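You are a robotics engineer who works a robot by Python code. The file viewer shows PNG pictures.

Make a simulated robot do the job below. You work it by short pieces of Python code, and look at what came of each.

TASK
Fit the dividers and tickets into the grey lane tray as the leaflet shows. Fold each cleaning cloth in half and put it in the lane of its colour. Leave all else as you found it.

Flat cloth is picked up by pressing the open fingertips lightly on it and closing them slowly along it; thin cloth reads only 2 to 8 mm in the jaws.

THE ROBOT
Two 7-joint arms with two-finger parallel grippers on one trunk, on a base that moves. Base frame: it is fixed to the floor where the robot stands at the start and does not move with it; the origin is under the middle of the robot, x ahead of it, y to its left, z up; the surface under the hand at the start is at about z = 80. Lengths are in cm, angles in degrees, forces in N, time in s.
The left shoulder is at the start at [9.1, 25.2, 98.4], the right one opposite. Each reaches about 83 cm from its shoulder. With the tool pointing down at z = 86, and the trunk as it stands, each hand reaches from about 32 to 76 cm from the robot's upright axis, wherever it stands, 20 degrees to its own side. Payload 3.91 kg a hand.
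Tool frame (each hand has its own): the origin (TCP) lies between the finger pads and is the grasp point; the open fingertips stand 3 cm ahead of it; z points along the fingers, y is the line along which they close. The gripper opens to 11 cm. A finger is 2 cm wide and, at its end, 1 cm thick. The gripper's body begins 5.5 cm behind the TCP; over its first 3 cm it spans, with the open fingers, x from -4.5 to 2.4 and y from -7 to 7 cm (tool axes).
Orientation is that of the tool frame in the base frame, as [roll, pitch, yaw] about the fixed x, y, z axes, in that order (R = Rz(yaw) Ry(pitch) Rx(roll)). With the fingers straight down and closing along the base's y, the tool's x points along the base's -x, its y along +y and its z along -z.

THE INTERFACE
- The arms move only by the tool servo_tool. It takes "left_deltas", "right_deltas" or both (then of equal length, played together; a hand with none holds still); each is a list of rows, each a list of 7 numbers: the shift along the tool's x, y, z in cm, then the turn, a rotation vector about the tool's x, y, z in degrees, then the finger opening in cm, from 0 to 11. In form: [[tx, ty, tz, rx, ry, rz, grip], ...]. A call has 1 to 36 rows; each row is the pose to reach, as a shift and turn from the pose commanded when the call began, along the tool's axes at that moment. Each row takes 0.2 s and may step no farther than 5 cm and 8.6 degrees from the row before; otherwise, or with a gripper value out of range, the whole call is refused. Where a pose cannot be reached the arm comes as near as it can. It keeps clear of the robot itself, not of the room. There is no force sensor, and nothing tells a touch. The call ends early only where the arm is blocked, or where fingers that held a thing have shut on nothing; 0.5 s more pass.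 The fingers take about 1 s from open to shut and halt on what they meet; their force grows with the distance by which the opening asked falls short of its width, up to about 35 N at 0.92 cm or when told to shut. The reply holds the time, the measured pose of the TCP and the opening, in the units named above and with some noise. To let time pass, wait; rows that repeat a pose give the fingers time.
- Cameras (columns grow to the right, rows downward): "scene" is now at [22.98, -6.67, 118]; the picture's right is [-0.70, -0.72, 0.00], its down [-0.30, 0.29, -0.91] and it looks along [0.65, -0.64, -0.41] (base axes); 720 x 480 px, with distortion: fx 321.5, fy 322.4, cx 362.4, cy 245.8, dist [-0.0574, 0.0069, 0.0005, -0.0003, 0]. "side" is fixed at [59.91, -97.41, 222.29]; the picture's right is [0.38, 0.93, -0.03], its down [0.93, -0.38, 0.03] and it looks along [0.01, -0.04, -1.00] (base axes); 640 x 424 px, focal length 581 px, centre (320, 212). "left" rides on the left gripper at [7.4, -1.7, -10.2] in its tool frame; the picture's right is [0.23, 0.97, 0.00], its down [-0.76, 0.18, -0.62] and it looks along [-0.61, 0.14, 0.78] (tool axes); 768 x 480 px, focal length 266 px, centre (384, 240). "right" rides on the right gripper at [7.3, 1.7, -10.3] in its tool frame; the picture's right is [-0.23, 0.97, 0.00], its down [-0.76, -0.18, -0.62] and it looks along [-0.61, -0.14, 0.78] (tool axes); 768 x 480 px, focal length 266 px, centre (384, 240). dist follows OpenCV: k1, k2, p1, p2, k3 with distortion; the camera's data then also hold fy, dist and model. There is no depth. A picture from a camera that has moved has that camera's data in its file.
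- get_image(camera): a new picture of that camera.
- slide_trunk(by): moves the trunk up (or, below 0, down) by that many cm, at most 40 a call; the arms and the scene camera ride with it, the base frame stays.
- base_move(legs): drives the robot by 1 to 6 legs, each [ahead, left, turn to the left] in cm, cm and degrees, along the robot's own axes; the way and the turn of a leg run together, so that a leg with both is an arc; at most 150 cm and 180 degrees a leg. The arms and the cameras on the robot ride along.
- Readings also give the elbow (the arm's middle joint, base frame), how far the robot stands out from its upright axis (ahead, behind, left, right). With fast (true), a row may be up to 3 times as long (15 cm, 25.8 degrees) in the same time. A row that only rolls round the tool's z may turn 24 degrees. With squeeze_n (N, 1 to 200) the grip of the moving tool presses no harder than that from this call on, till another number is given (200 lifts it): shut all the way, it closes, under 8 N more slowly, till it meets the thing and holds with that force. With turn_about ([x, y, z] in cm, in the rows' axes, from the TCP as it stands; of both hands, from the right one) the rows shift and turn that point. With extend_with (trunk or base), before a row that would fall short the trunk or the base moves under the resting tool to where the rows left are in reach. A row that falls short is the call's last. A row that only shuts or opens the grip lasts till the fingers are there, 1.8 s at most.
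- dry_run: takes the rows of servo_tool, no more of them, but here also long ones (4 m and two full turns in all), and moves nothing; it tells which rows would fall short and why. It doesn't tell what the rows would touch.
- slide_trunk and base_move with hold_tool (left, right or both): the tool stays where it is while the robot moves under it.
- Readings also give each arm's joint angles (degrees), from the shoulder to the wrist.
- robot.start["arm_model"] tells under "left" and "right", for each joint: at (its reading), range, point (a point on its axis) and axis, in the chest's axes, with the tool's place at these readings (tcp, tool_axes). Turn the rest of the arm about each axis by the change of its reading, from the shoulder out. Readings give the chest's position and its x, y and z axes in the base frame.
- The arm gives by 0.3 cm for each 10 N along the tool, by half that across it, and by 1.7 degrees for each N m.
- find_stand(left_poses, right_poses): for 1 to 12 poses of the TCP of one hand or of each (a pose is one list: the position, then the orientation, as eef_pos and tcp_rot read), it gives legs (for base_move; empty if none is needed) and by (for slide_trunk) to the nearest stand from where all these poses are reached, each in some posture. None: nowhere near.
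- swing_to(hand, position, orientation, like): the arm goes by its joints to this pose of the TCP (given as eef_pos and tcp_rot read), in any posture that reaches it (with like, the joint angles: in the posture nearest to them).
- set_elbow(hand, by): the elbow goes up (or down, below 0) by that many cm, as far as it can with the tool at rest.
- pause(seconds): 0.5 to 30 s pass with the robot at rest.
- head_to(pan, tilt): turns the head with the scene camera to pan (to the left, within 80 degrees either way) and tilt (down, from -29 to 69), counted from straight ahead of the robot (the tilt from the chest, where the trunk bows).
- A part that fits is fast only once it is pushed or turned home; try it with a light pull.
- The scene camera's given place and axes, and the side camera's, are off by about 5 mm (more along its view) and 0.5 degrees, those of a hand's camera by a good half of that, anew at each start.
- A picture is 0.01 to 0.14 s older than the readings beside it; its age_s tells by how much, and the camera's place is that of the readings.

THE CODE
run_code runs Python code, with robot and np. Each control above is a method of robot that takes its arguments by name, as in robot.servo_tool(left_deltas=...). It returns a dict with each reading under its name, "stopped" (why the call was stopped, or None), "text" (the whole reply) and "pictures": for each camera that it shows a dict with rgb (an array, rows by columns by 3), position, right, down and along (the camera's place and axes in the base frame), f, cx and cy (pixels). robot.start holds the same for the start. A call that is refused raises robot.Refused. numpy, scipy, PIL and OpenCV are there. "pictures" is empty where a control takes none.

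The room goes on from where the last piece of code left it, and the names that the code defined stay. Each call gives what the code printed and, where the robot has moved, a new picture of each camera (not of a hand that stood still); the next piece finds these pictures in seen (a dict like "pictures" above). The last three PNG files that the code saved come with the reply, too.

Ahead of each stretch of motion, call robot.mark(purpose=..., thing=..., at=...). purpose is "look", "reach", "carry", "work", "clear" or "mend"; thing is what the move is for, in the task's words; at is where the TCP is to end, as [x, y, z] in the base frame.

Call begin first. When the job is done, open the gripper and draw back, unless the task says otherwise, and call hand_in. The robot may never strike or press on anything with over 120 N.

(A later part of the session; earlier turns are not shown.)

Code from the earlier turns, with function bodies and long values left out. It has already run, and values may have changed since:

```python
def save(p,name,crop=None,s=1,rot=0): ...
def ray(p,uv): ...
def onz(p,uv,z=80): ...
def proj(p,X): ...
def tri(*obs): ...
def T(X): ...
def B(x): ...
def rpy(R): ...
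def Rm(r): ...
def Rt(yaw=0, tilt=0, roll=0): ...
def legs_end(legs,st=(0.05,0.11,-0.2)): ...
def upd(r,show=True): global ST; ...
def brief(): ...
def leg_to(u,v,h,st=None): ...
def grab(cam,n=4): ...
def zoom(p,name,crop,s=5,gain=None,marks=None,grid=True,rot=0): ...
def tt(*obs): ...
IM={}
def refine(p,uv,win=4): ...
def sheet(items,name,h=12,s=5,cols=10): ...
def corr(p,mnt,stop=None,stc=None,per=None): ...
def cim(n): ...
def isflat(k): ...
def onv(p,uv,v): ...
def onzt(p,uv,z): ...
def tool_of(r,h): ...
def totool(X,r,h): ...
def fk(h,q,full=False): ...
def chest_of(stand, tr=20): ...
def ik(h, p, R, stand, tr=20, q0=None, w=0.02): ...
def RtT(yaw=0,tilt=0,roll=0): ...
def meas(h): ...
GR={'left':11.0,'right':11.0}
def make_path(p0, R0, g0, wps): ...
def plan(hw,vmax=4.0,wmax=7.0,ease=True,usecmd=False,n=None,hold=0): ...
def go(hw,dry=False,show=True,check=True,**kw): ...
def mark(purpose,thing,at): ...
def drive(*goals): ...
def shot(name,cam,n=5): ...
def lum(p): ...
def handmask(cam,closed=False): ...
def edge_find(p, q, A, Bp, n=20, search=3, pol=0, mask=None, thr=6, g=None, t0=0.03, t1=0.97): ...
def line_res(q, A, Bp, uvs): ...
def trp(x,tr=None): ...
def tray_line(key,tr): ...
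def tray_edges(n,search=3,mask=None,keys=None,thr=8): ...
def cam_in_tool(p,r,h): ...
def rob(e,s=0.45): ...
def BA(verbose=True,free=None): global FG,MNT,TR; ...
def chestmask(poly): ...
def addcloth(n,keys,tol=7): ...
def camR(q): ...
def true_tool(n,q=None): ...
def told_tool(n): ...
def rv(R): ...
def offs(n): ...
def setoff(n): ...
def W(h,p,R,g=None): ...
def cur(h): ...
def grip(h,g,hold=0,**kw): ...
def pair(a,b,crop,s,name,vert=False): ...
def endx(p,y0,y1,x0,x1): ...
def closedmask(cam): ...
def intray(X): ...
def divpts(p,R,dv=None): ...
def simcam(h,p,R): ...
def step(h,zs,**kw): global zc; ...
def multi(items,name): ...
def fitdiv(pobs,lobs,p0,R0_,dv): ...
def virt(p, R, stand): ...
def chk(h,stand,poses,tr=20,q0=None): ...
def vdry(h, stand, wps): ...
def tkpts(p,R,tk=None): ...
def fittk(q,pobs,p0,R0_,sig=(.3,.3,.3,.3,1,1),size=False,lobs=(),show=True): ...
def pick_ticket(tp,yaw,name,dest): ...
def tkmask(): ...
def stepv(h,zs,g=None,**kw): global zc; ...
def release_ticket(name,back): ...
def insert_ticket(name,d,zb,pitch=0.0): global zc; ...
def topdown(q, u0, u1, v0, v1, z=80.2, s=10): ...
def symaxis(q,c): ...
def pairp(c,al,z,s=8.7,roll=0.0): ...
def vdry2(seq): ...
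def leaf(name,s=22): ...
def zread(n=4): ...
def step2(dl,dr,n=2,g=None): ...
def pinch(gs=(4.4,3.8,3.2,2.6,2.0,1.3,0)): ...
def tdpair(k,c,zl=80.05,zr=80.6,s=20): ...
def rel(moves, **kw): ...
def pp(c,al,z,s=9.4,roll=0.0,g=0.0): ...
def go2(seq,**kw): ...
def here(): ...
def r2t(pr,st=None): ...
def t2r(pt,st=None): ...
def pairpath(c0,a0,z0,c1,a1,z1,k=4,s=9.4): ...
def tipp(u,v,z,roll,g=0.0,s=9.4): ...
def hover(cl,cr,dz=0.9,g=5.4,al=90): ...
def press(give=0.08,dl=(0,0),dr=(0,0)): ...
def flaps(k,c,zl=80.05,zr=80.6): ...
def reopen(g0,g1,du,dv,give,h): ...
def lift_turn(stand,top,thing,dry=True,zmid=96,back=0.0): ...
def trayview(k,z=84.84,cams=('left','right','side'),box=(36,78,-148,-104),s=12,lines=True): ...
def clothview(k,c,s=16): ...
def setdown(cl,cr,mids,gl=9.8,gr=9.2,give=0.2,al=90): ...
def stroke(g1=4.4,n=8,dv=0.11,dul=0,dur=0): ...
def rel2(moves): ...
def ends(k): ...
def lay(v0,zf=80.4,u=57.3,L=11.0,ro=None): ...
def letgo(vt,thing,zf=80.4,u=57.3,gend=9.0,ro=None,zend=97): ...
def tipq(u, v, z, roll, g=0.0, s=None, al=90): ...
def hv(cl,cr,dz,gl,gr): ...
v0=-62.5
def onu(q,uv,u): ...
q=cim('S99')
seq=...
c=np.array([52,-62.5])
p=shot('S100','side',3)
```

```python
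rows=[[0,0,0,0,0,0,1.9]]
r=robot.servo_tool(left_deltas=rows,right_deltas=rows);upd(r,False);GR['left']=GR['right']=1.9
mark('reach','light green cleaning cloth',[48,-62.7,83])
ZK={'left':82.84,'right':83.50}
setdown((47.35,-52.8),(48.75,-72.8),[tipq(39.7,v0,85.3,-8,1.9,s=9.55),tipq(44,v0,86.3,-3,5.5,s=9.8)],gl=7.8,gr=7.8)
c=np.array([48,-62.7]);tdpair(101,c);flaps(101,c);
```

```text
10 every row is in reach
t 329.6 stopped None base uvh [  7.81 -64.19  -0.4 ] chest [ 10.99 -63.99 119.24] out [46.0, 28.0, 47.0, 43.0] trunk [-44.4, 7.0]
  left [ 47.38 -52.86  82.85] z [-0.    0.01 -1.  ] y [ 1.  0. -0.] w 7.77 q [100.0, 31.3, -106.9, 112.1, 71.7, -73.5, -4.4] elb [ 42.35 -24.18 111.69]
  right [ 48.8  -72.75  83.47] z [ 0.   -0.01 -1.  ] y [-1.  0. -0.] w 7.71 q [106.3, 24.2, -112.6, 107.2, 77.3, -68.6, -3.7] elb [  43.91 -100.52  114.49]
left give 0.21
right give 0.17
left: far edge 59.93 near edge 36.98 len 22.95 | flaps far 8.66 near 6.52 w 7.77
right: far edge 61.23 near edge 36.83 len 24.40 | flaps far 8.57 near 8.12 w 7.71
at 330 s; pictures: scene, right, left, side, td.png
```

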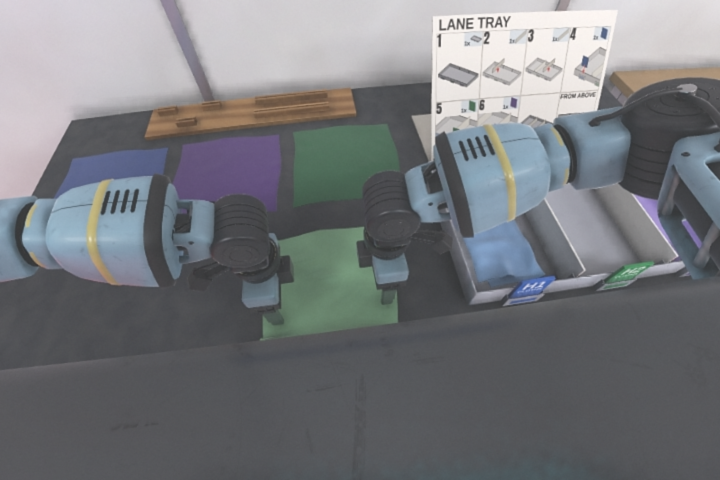

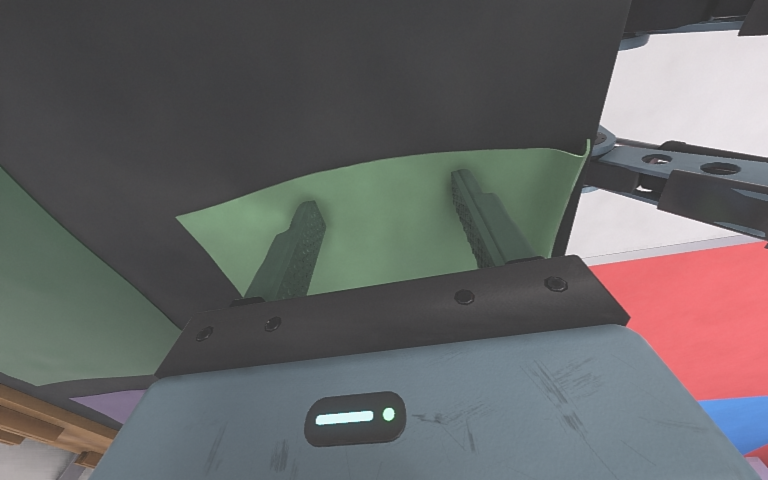

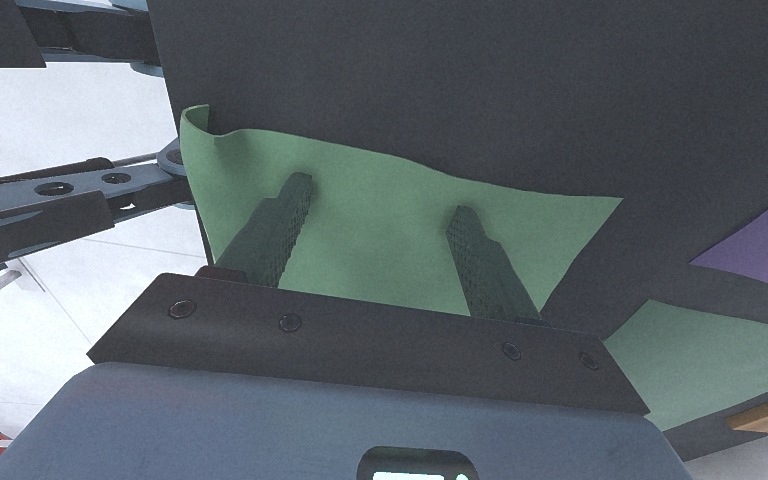

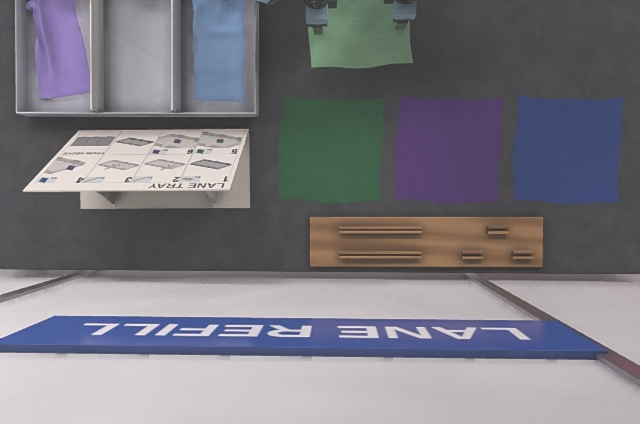

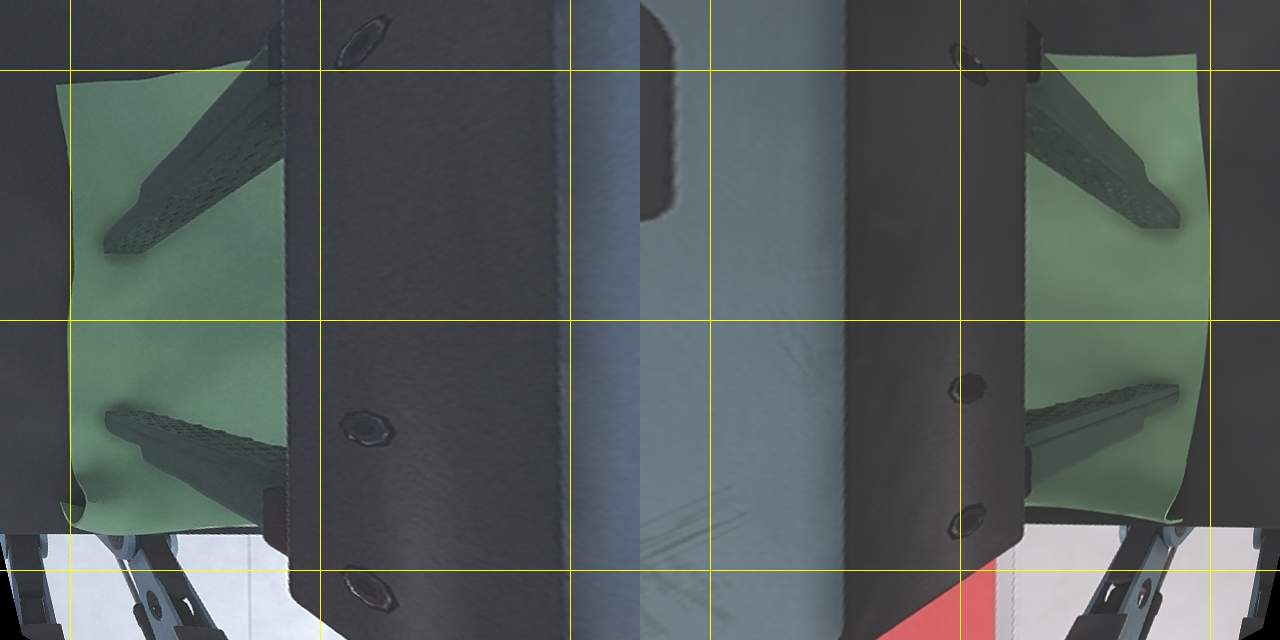

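```python
mark('work','light green cleaning cloth',[48,-62.7,83])
stroke(3.8,7,0.08,dul=-0.75)
tdpair(102,c);flaps(102,c);ends(102)
```

```text
left t 331.4 cmd 82.64 meas 82.85 give 0.21 [ 46.68 -53.25] w 3.76 None
right t 331.4 cmd 83.30 meas 83.46 give 0.16 [ 48.7 -72.3] w 3.78 None
left: far edge 57.58 near edge 36.28 len 21.30 | flaps far 9.02 near 8.52 w 3.76
right: far edge 59.62 near edge 36.43 len 23.20 | flaps far 9.03 near 10.39 w 3.78
at 331 s; pictures: scene, right, left, side, td.png, a.png
```

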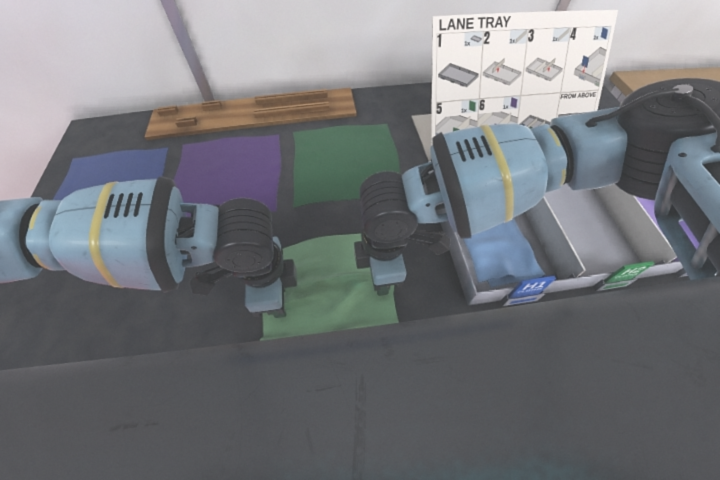

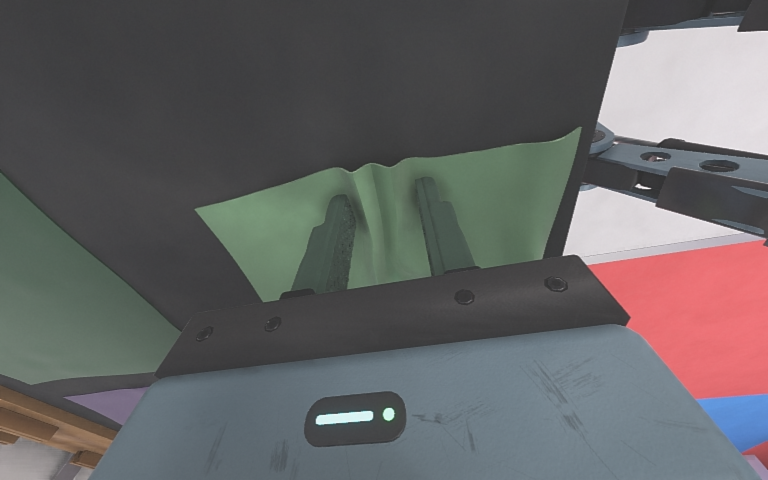

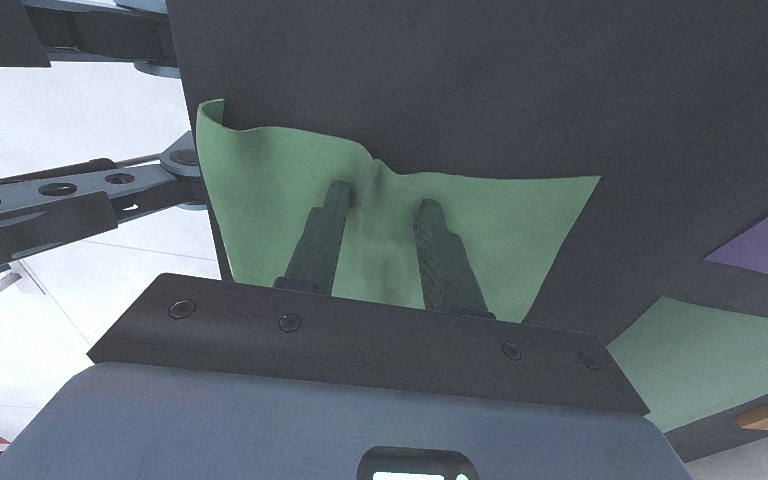

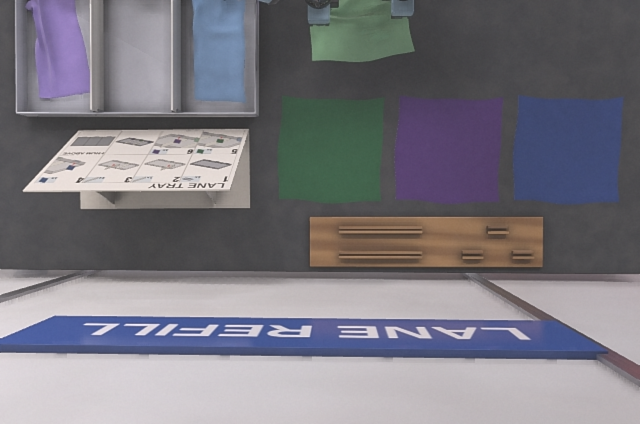

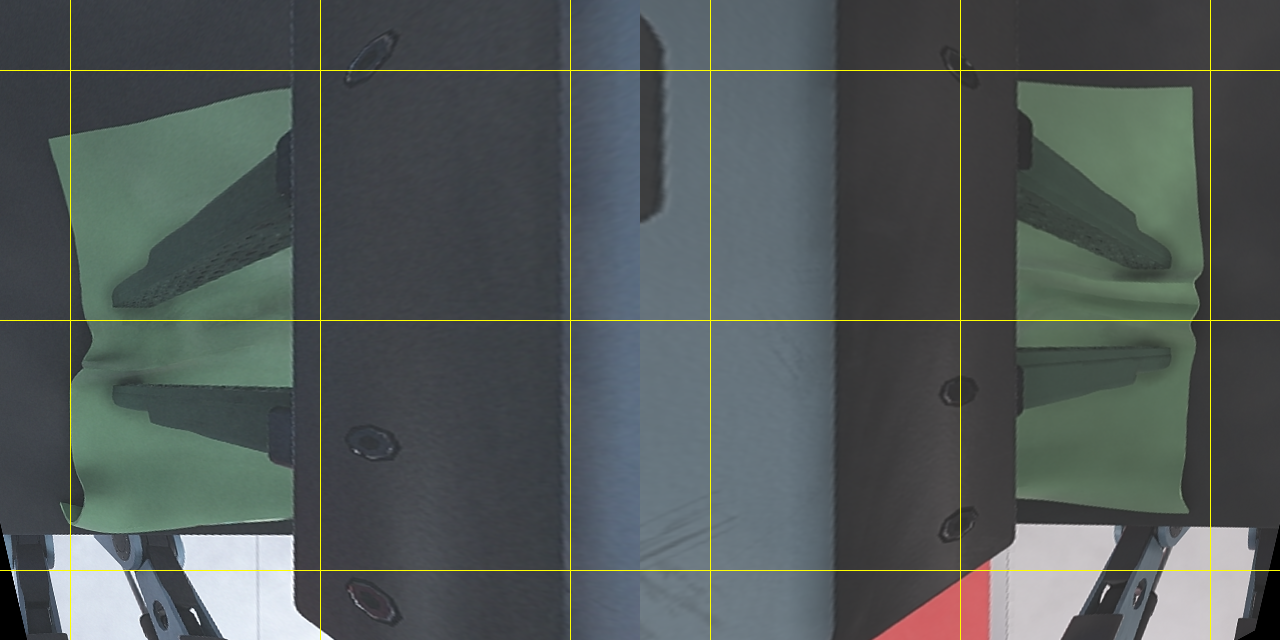

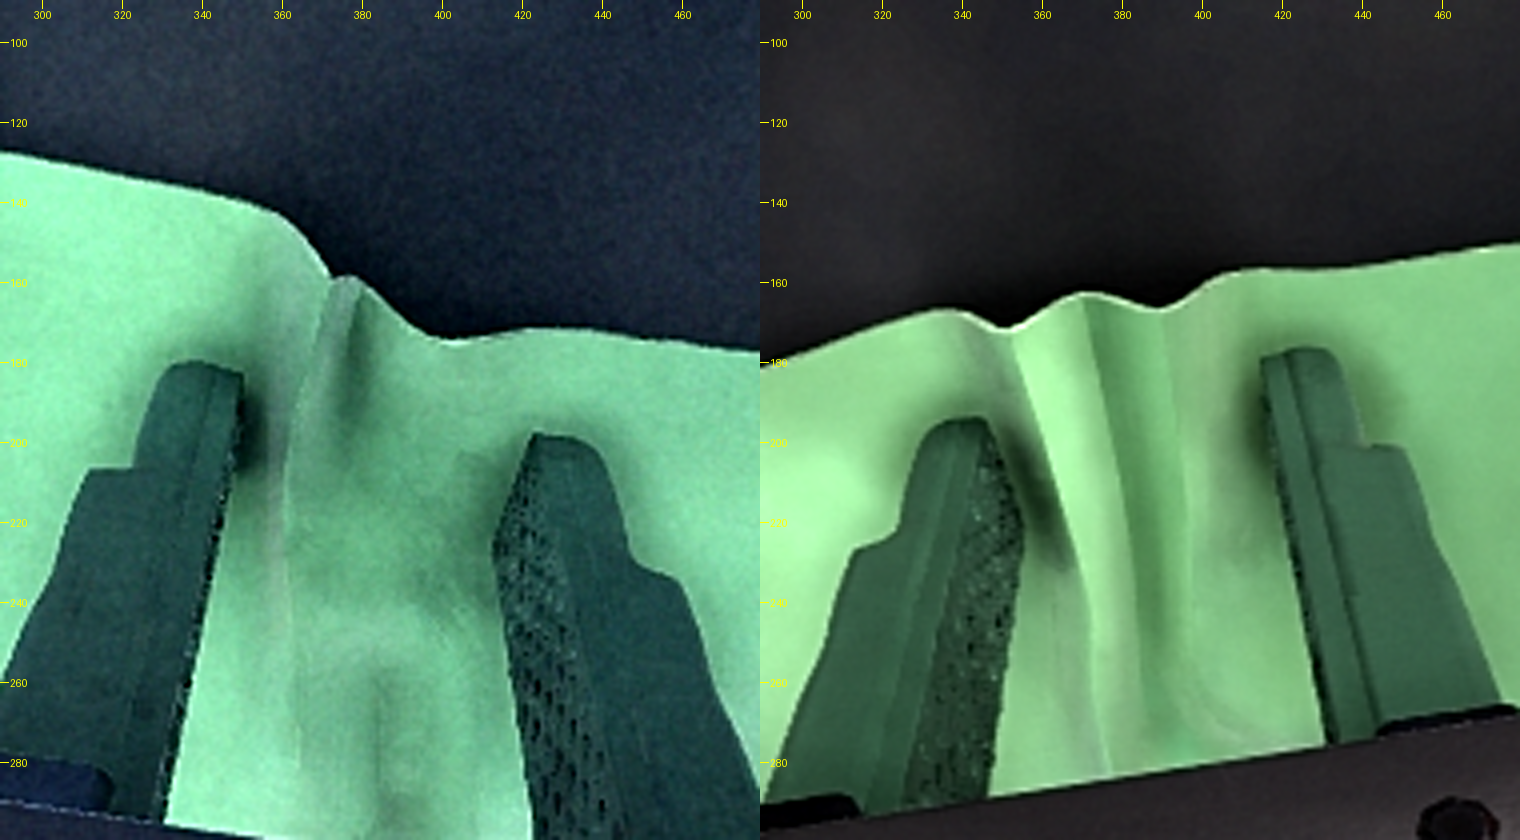

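```python
def shut(dul=0,dur=0,dv=0.1):
    g0=GR['left'];gs=list(np.linspace(g0,1.3,5)[1:])+[0,0];n=len(gs)-1
    return rel({h:[((du*min(i+1,n)/n,-sg*dv*min(i+1,n),0),g) for i,g in enumerate(gs)] for h,sg,du in (('left',1,dul),('right',-1,dur))})
shut(dul=-0.2,dv=0.08)
tdpair(103,c);flaps(103,c);ends(103)
```

```text
left t 338.4 cmd 82.64 meas 82.86 give 0.22 [ 46.53 -53.69] w 0.42 None
right t 338.4 cmd 83.30 meas 83.42 give 0.12 [ 48.74 -71.82] w 0.4 None
left: far edge 55.88 near edge 35.98 len 19.90 | flaps far 9.14 near 10.34 w 0.42
right: far edge 57.78 near edge 36.08 len 21.70 | flaps far 8.83 near 12.47 w 0.4
at 338 s; pictures: scene, right, left, side, td.png, a.png
```

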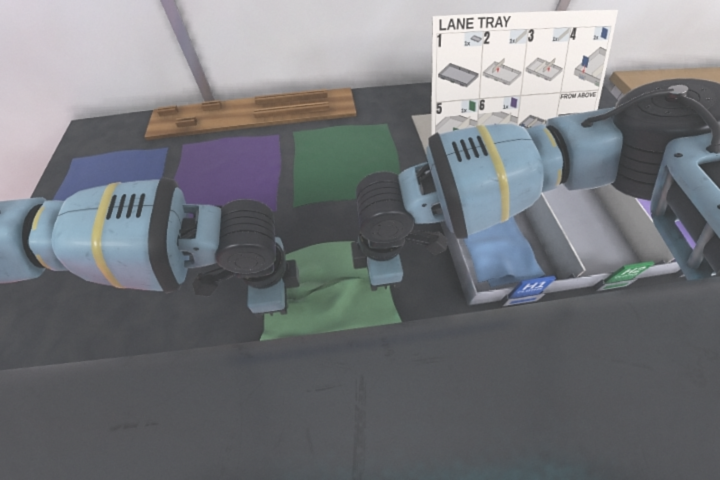

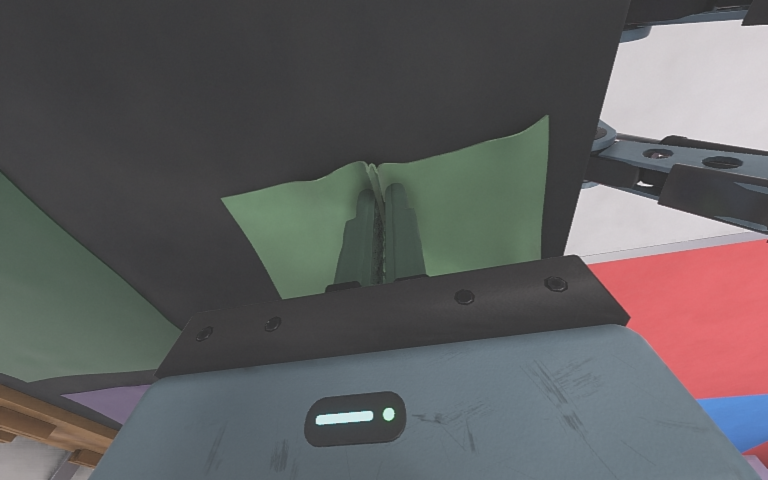

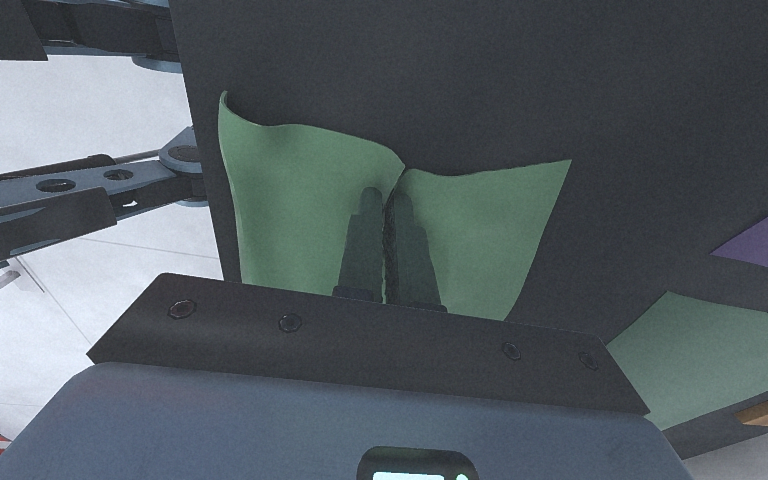

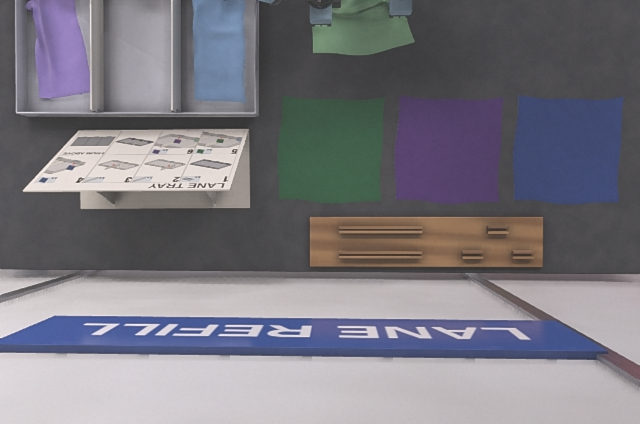

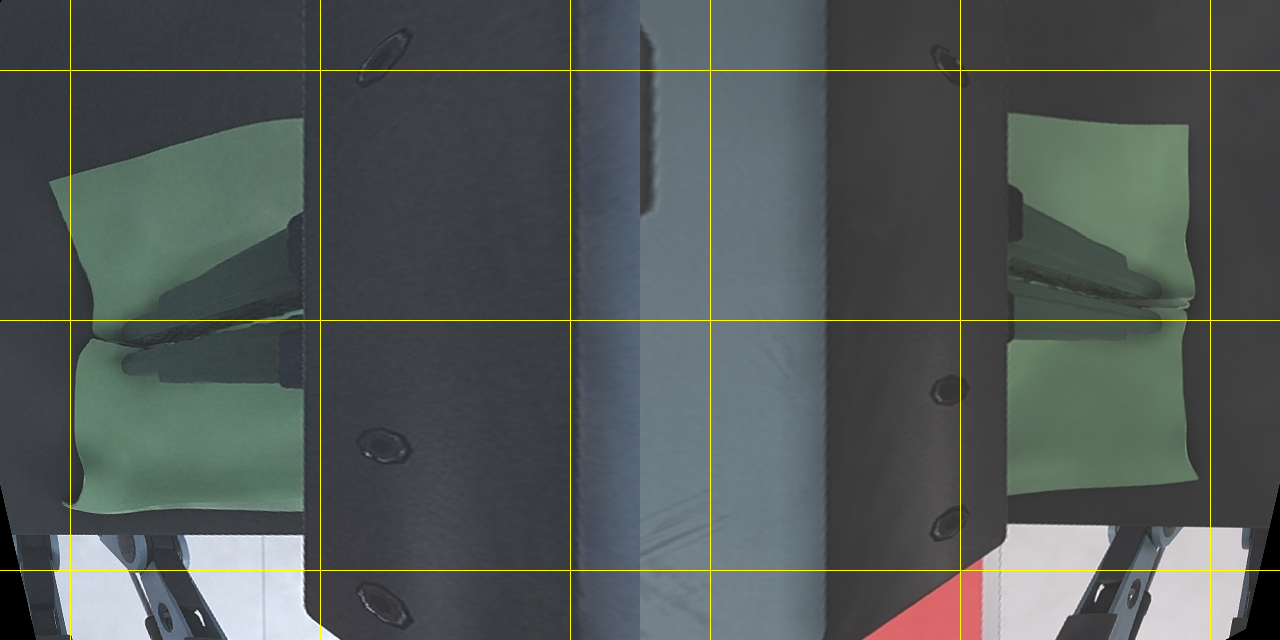

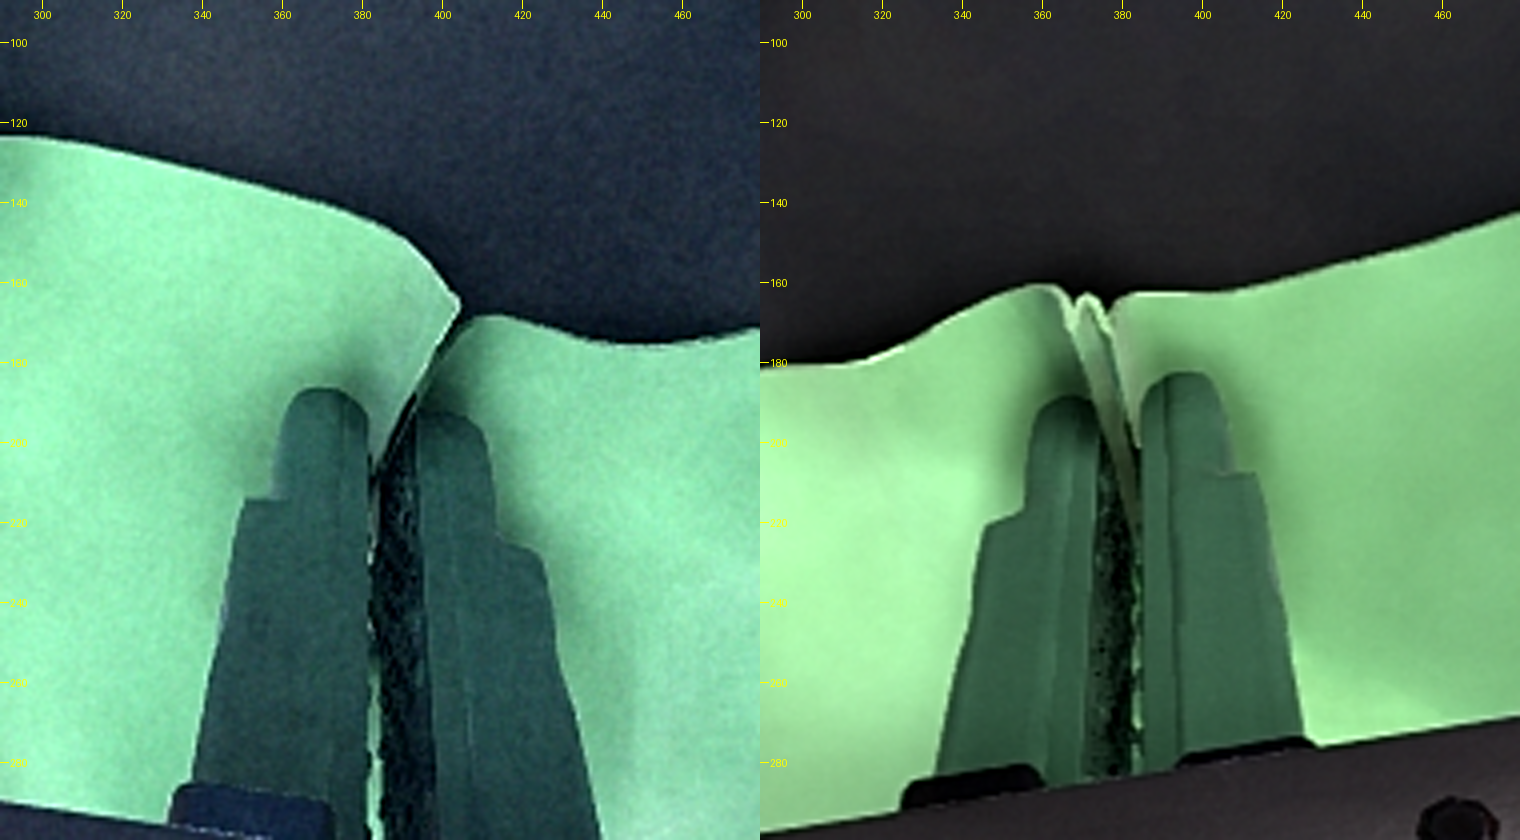

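```python
def lift_turn(stand,top,thing,s=None,zmid=96,back=0.0,ztop=105):
    pl,pr=meas('left')[0],meas('right')[0];c0=(pl+pr)[:2]/2;s0=np.linalg.norm((pl-pr)[:2])/2;a0=np.degrees(np.arctan2(pl[1]-pr[1],pl[0]-pr[0]))
    s=s0 if s is None else s;c1=r2t(t2r(top,stand));a1=here()[2]-stand[2]
    first={h:(meas(h)[0]+[0,0,5],meas(h)[1],0.0) for h in ('left','right')}
    seq=[first,pp(c0-[back,0],a0,zmid,s)]+[pp((c0-[back,0])*(1-f)+c1*f,a0+(a1-a0)*f,zmid+(ztop-zmid)*min(1,1.6*f),s) for f in (0.25,0.5,0.75,1)]
    mark('carry',thing,[top[0],top[1]-11,84.3])
    rows,_=plan({h:[x[h] for x in seq] for h in ('left','right')},vmax=2.4,wmax=5)
    t=robot.dry_run(left_deltas=rows['left'],right_deltas=rows['right'])['text'];print(len(rows['left']),t)
    if 'every row is in reach' not in t: return None
    go2(seq,vmax=2.4,wmax=5);return s
stand=(25,-89,-45);top=np.array([57.3,-108.8])
SP=lift_turn(stand,top,'light green cleaning cloth',s=9.55);print(SP,np.linalg.norm((meas('left')[0]-meas('right')[0])[:2])/2)
shot('L104','left',1);shot('R104','right',1);ends(104)
```

```text
18 every row is in reach
t 342.4 stopped None base uvh [  7.81 -64.2   -0.4 ] chest [ 11.04 -63.99 119.23] out [49.0, 28.0, 50.0, 34.0] trunk [-44.4, 7.0]
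  left [ 51.45 -49.02 104.58] z [-0.  0. -1.] y [ 0.7  -0.71 -0.  ] w 0.27 q [119.0, 39.4, -90.0, 113.7, 97.4, -92.0, -60.4] elb [ 40.58 -20.17 122.11]
  right [ 37.86 -62.27 105.26] z [ 0.01  0.   -1.  ] y [-0.7   0.71 -0.  ] w 0.4 q [131.0, 9.6, -95.3, 120.1, 105.5, -79.0, 63.1] elb [ 44.28 -92.04 129.3 ]
   left 18 rows; err [-0.06 -0.12 -0.22] [0.   0.14 0.2 ]
   right 18 rows; err [-0.05  0.04 -0.12] [ 0.07 -0.35 -0.  ]
9.55 9.49091275905537
at 343 s; pictures: scene, right, left, side, a.png
```

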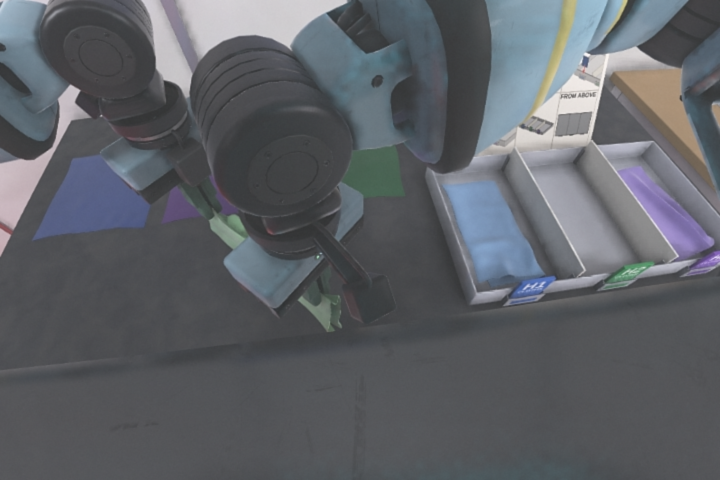

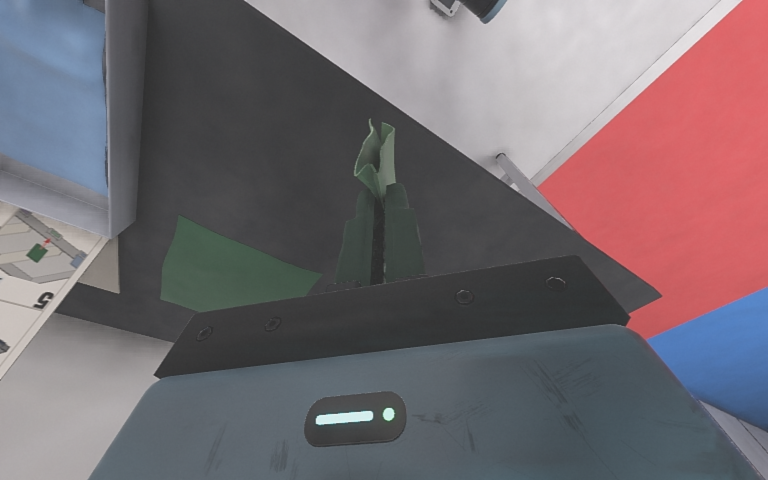

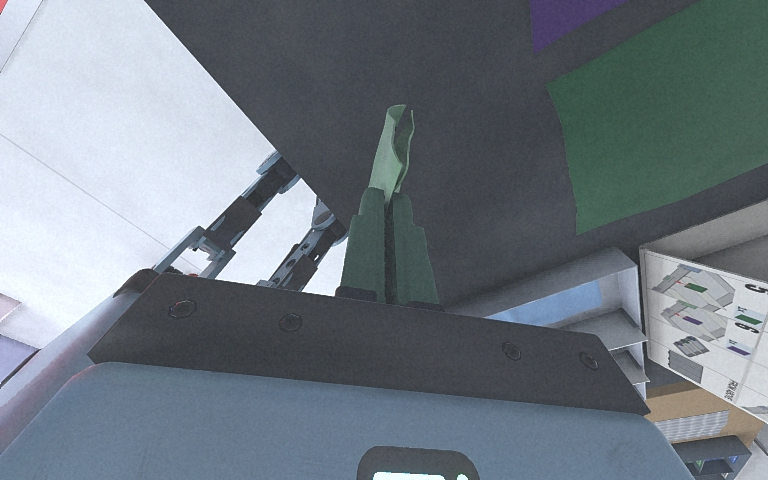

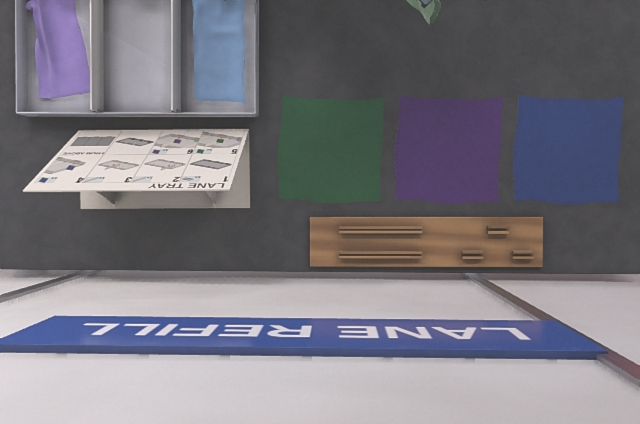

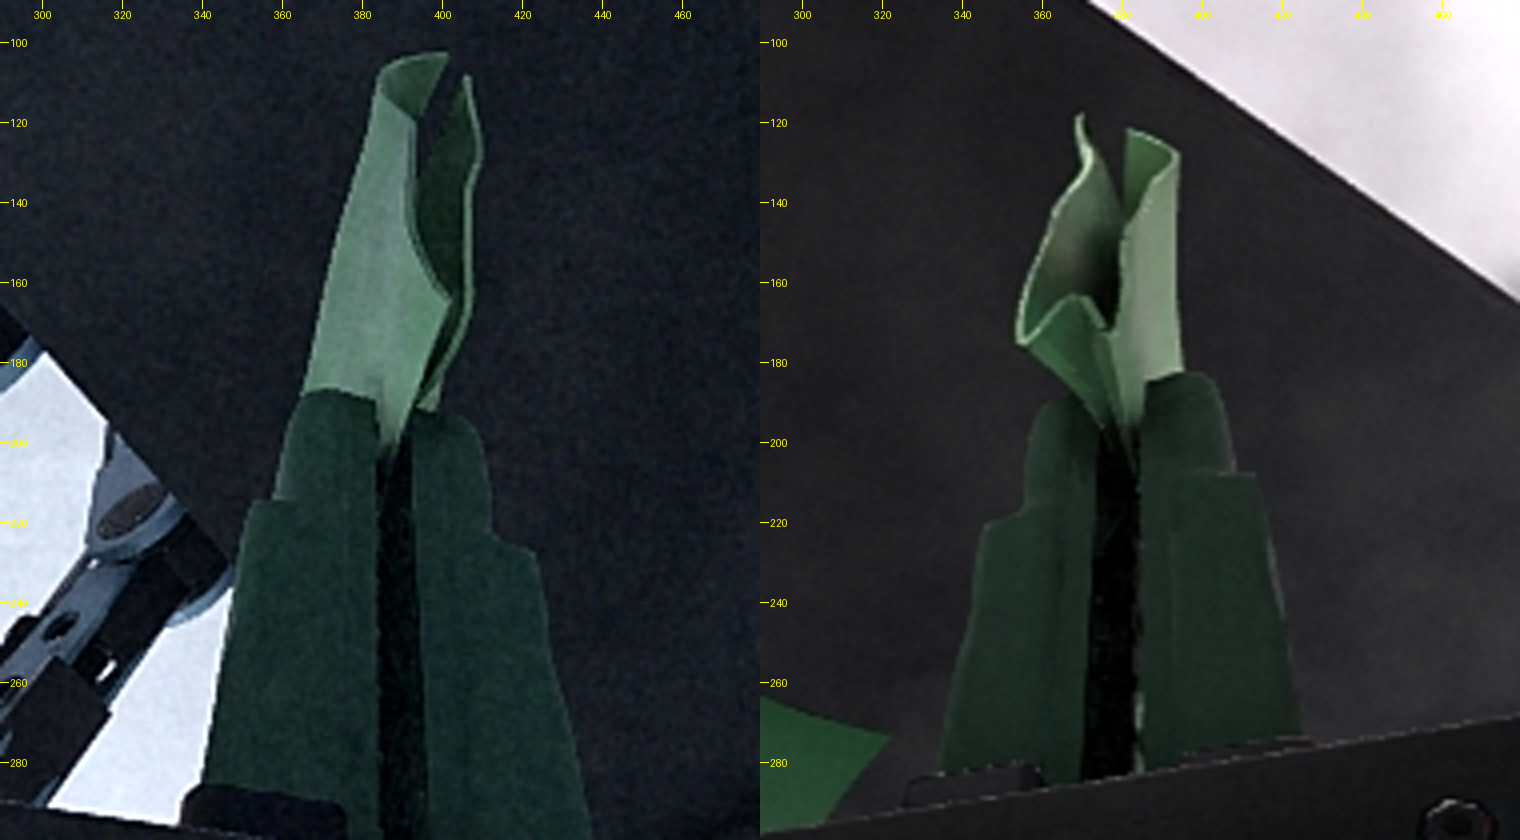

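```python
stand=(25,-88,-45)
drive(stand)
trayview(105,cams=('left','right'),box=(36,78,-131,-99),s=16,z=87.3)
```

```text
t 345.7 stopped None base uvh [ 25.06 -88.12 -44.9 ] chest [ 27.37 -90.2  119.25] out [50.0, 28.0, 50.0, 34.0] trunk [-44.4, 7.1]
  left [  66.73 -107.76  104.55] z [-0.  0. -1.] y [ 0. -1. -0.] w 0.27 q [119.0, 39.4, -89.9, 113.7, 97.4, -92.1, -60.8] elb [ 79.14 -79.51 122.09]
  right [  47.75 -107.76  105.23] z [ 0.01 -0.   -1.  ] y [-0.01  1.   -0.  ] w 0.4 q [131.0, 9.7, -95.3, 120.1, 105.5, -79.0, 63.0] elb [  31.47 -133.35  129.31]
at 347 s; pictures: scene, right, left, side, td.png
```

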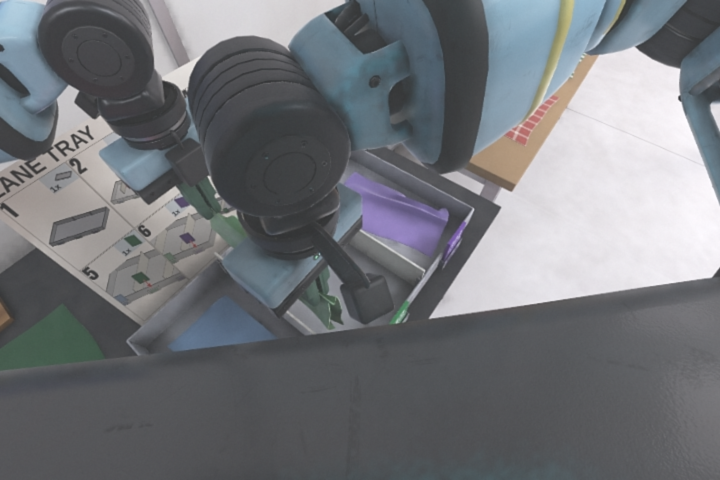

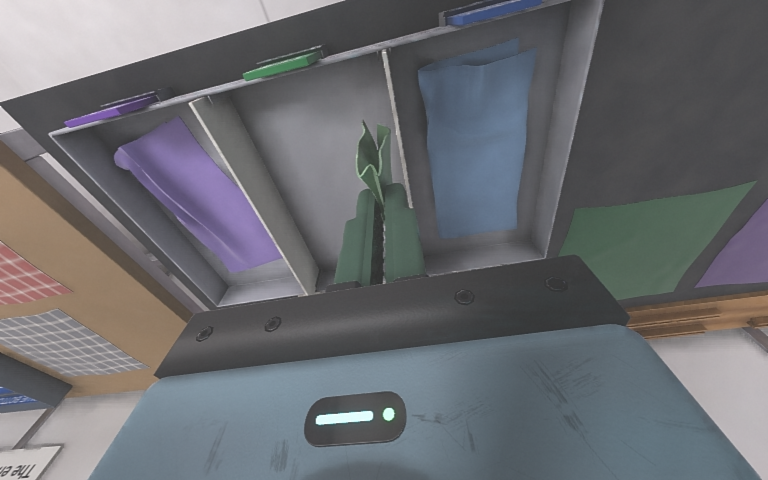

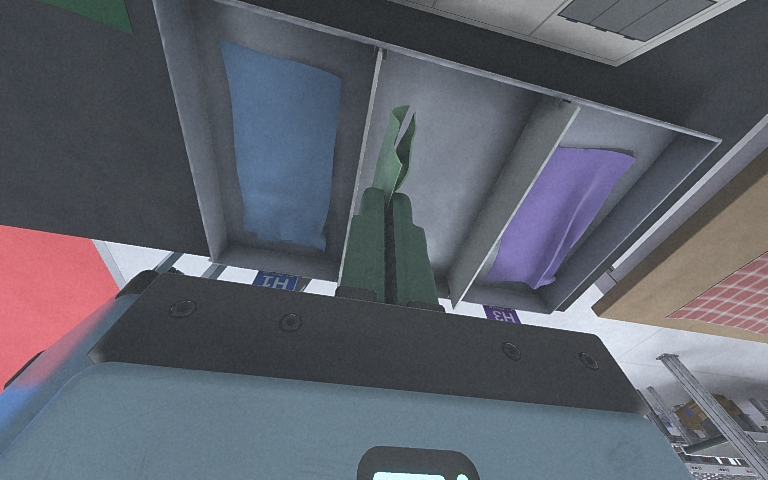

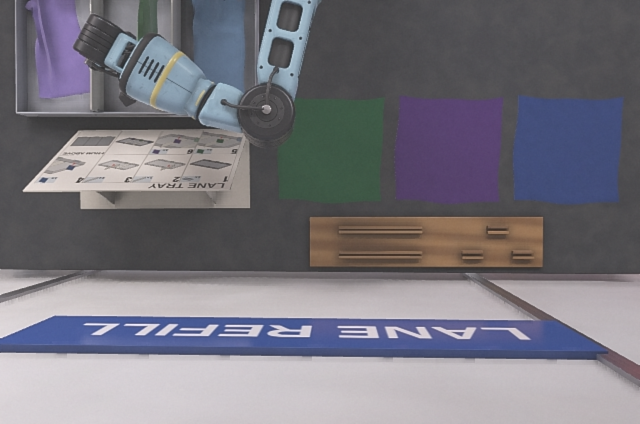

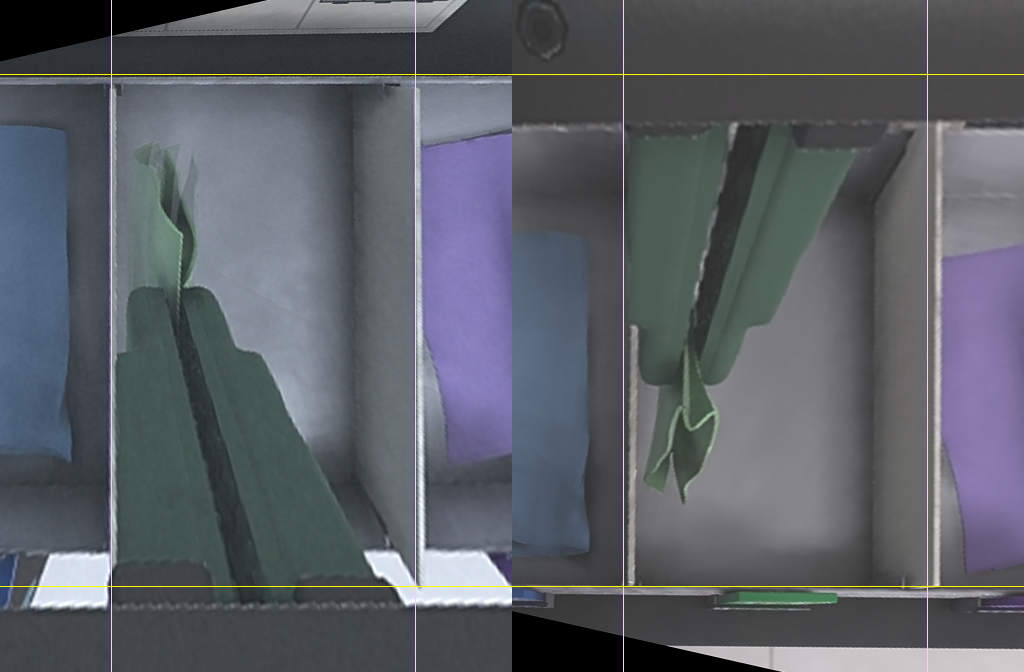

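```python
DV={'left':np.array([-0.2,-0.1,0]),'right':np.array([-0.4,-0.55,0])}
def layd(vt,d,zf=80.4,u=57.3,L=9.7,ro=15,vmax=1.7):
    # tips end at vt after travelling in direction d (+1 left, -1 right); L = hanging length
    r=-d*ro
    seq=[tipp(u,vt-d*(L-1.6),zf+L+7.4,0,s=SP),tipp(u,vt-d*(L+1.2),zf+L+2.6,0,s=SP),tipp(u,vt-d*(L-0.1),zf+L+0.2,0.1*r,s=SP),tipp(u,vt-d*2.7,zf+3.2,0.72*r,s=SP),tipp(u,vt,zf+1.25,r,s=SP)]
    rows,_=plan({h:[x[h] for x in seq] for h in ('left','right')},vmax=vmax,wmax=3.5)
    t=robot.dry_run(left_deltas=rows['left'],right_deltas=rows['right'])['text'];print(len(rows['left']),t)
    if 'every row is in reach' in t: go2(seq,vmax=vmax,wmax=3.5)
def letgod(vt,d,thing,zf=80.4,u=57.3,gend=7.8,ro=15,zend=97,vend=None):
    r=-d*ro;vend=vt-d*4 if vend is None else vend
    mark('clear',thing,[u,vend,zend+2.7])
    rows=[[0,0,0,0,0,0,1.9]]
    rr=robot.servo_tool(left_deltas=rows,right_deltas=rows);upd(rr,False);GR['left']=GR['right']=1.9
    seq=[tipp(u,vt+d*3.2*np.tan(np.radians(ro))*0.9,zf+4.5,r,1.9,s=SP),tipp(u,vt-d*0.2,zf+10.6,r/2,3.2,s=SP),tipp(u,vend,zend,0,gend,s=SP)]
    go2(seq,vmax=2.5,wmax=5)
layd(-111.6,+1,u=57.0)
trayview(106,z=80.6,box=(38,76,-129.5,-101.5),s=16,cams=('left','right','scene'))
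```

```text
23 every row is in reach
t 352.6 stopped None base uvh [ 25.06 -88.14 -44.9 ] chest [ 27.38 -90.15 119.26] out [50.0, 28.0, 51.0, 32.0] trunk [-44.4, 7.1]
  left [  66.25 -110.91   84.11] z [ 0.   -0.26 -0.97] y [-0.   -0.97  0.26] w 0.27 q [97.3, 39.2, -101.5, 111.1, 63.2, -62.4, -56.9] elb [ 78.64 -79.05 111.21]
  right [  47.11 -111.35   84.62] z [ 0.   -0.25 -0.97] y [ 0.    0.97 -0.25] w 0.4 q [109.3, 2.7, -117.0, 115.2, 70.7, -80.7, 72.6] elb [  35.33 -131.95  115.9 ]
   left 23 rows; err [-0.1   0.09  0.03] [-0.2 -0.1 -0.1]
   right 23 rows; err [ 0.06  0.1  -0.04] [ 0.3 -0.1  0. ]
at 353 s; pictures: scene, right, left, side, td.png
```

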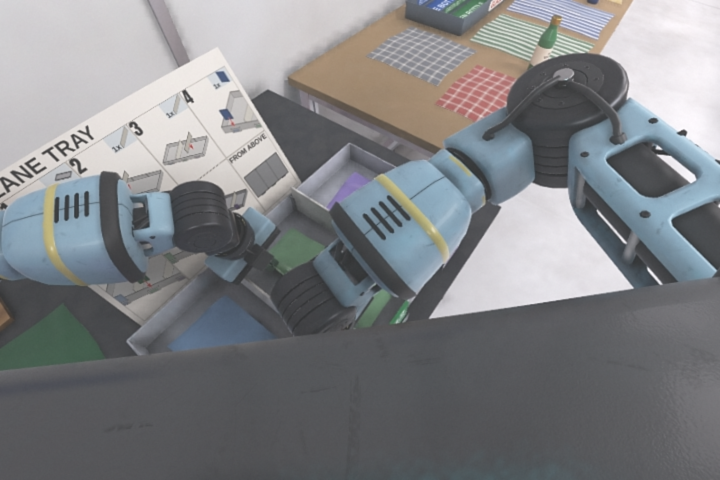

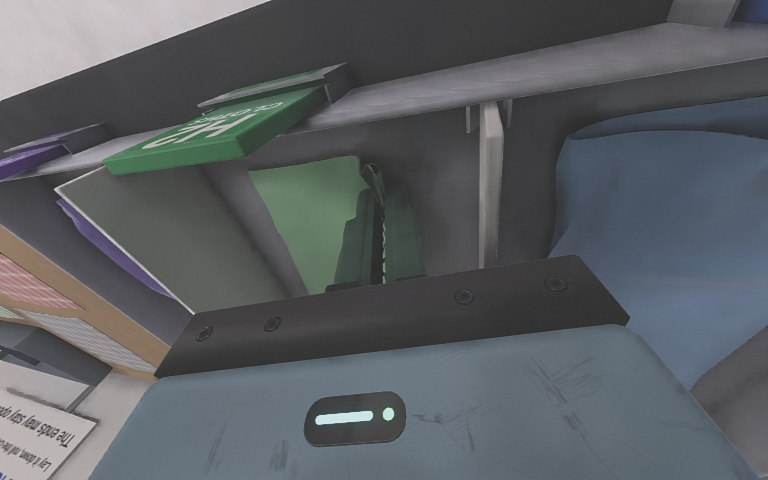

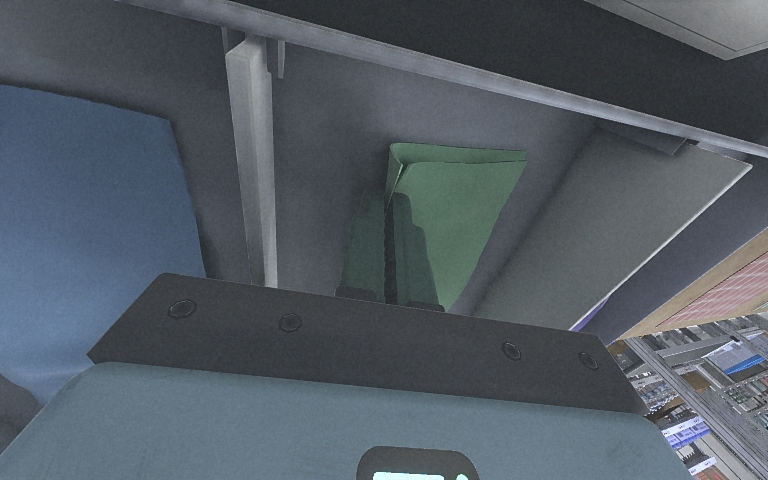

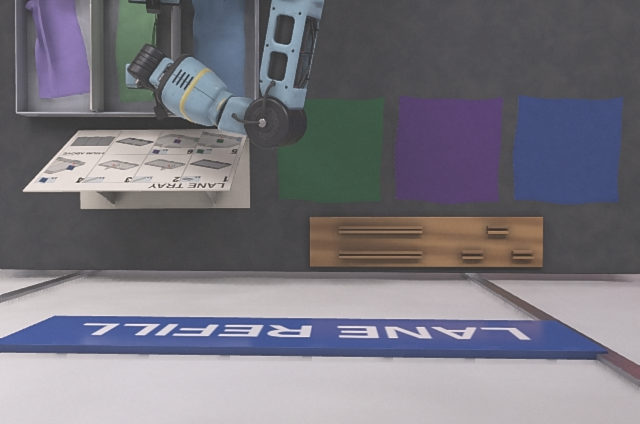

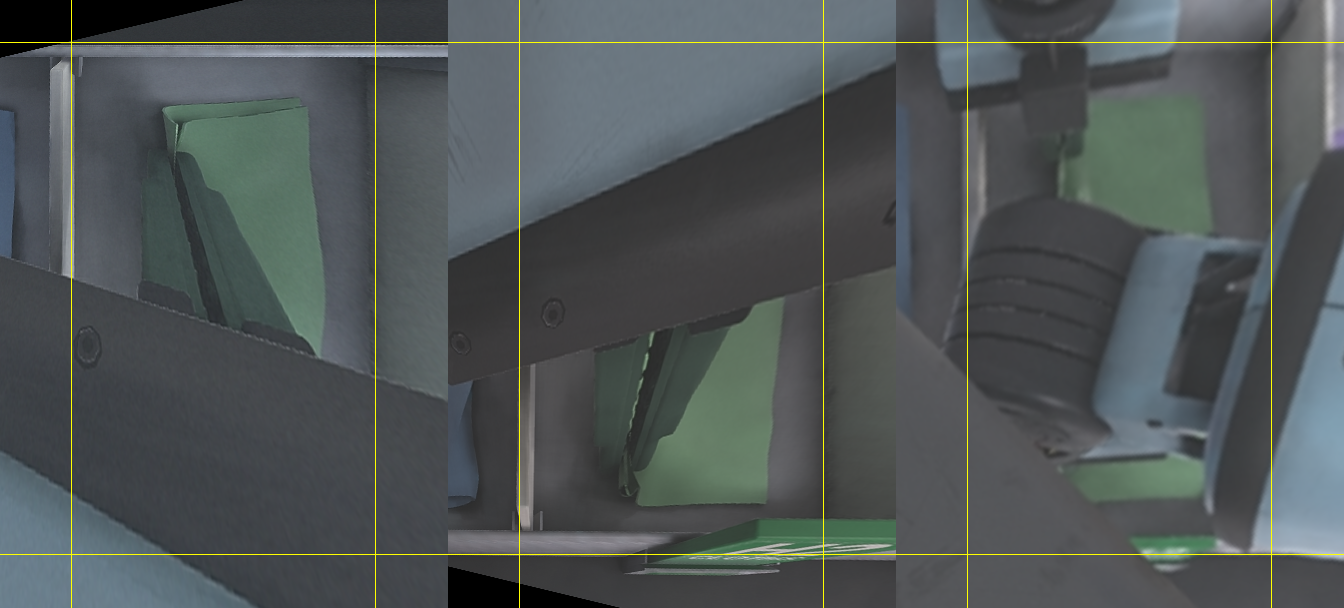

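```python
letgod(-111.6,+1,'light green cleaning cloth',u=57.0)
trayview(107,z=80.7,box=(38,76,-129.5,-101.5),s=16,cams=('left','right','scene'))
```

```text
t 355.4 stopped None base uvh [ 25.06 -88.14 -44.9 ] chest [ 27.4  -90.14 119.17] out [55.0, 28.0, 44.0, 41.0] trunk [-44.4, 7.1]
  left [  66.33 -115.81   99.49] z [ 0.  0. -1.] y [-0. -1. -0.] w 7.77 q [114.4, 26.4, -93.5, 97.7, 92.2, -87.6, -64.1] elb [ 77.13 -86.93 119.79]
  right [  47.1  -116.02  100.2 ] z [ 0.   -0.01 -1.  ] y [-0.    1.   -0.01] w 7.81 q [121.2, 22.1, -98.0, 121.1, 95.3, -82.0, 53.1] elb [  26.48 -138.55  123.27]
   left 9 rows; err [-0.02 -0.11 -0.03] [ 0.1  0.  -0. ]
   right 9 rows; err [0.05 0.13 0.1 ] [-0.3 -0.   0.1]
at 355 s; pictures: scene, right, left, side, td.png
```

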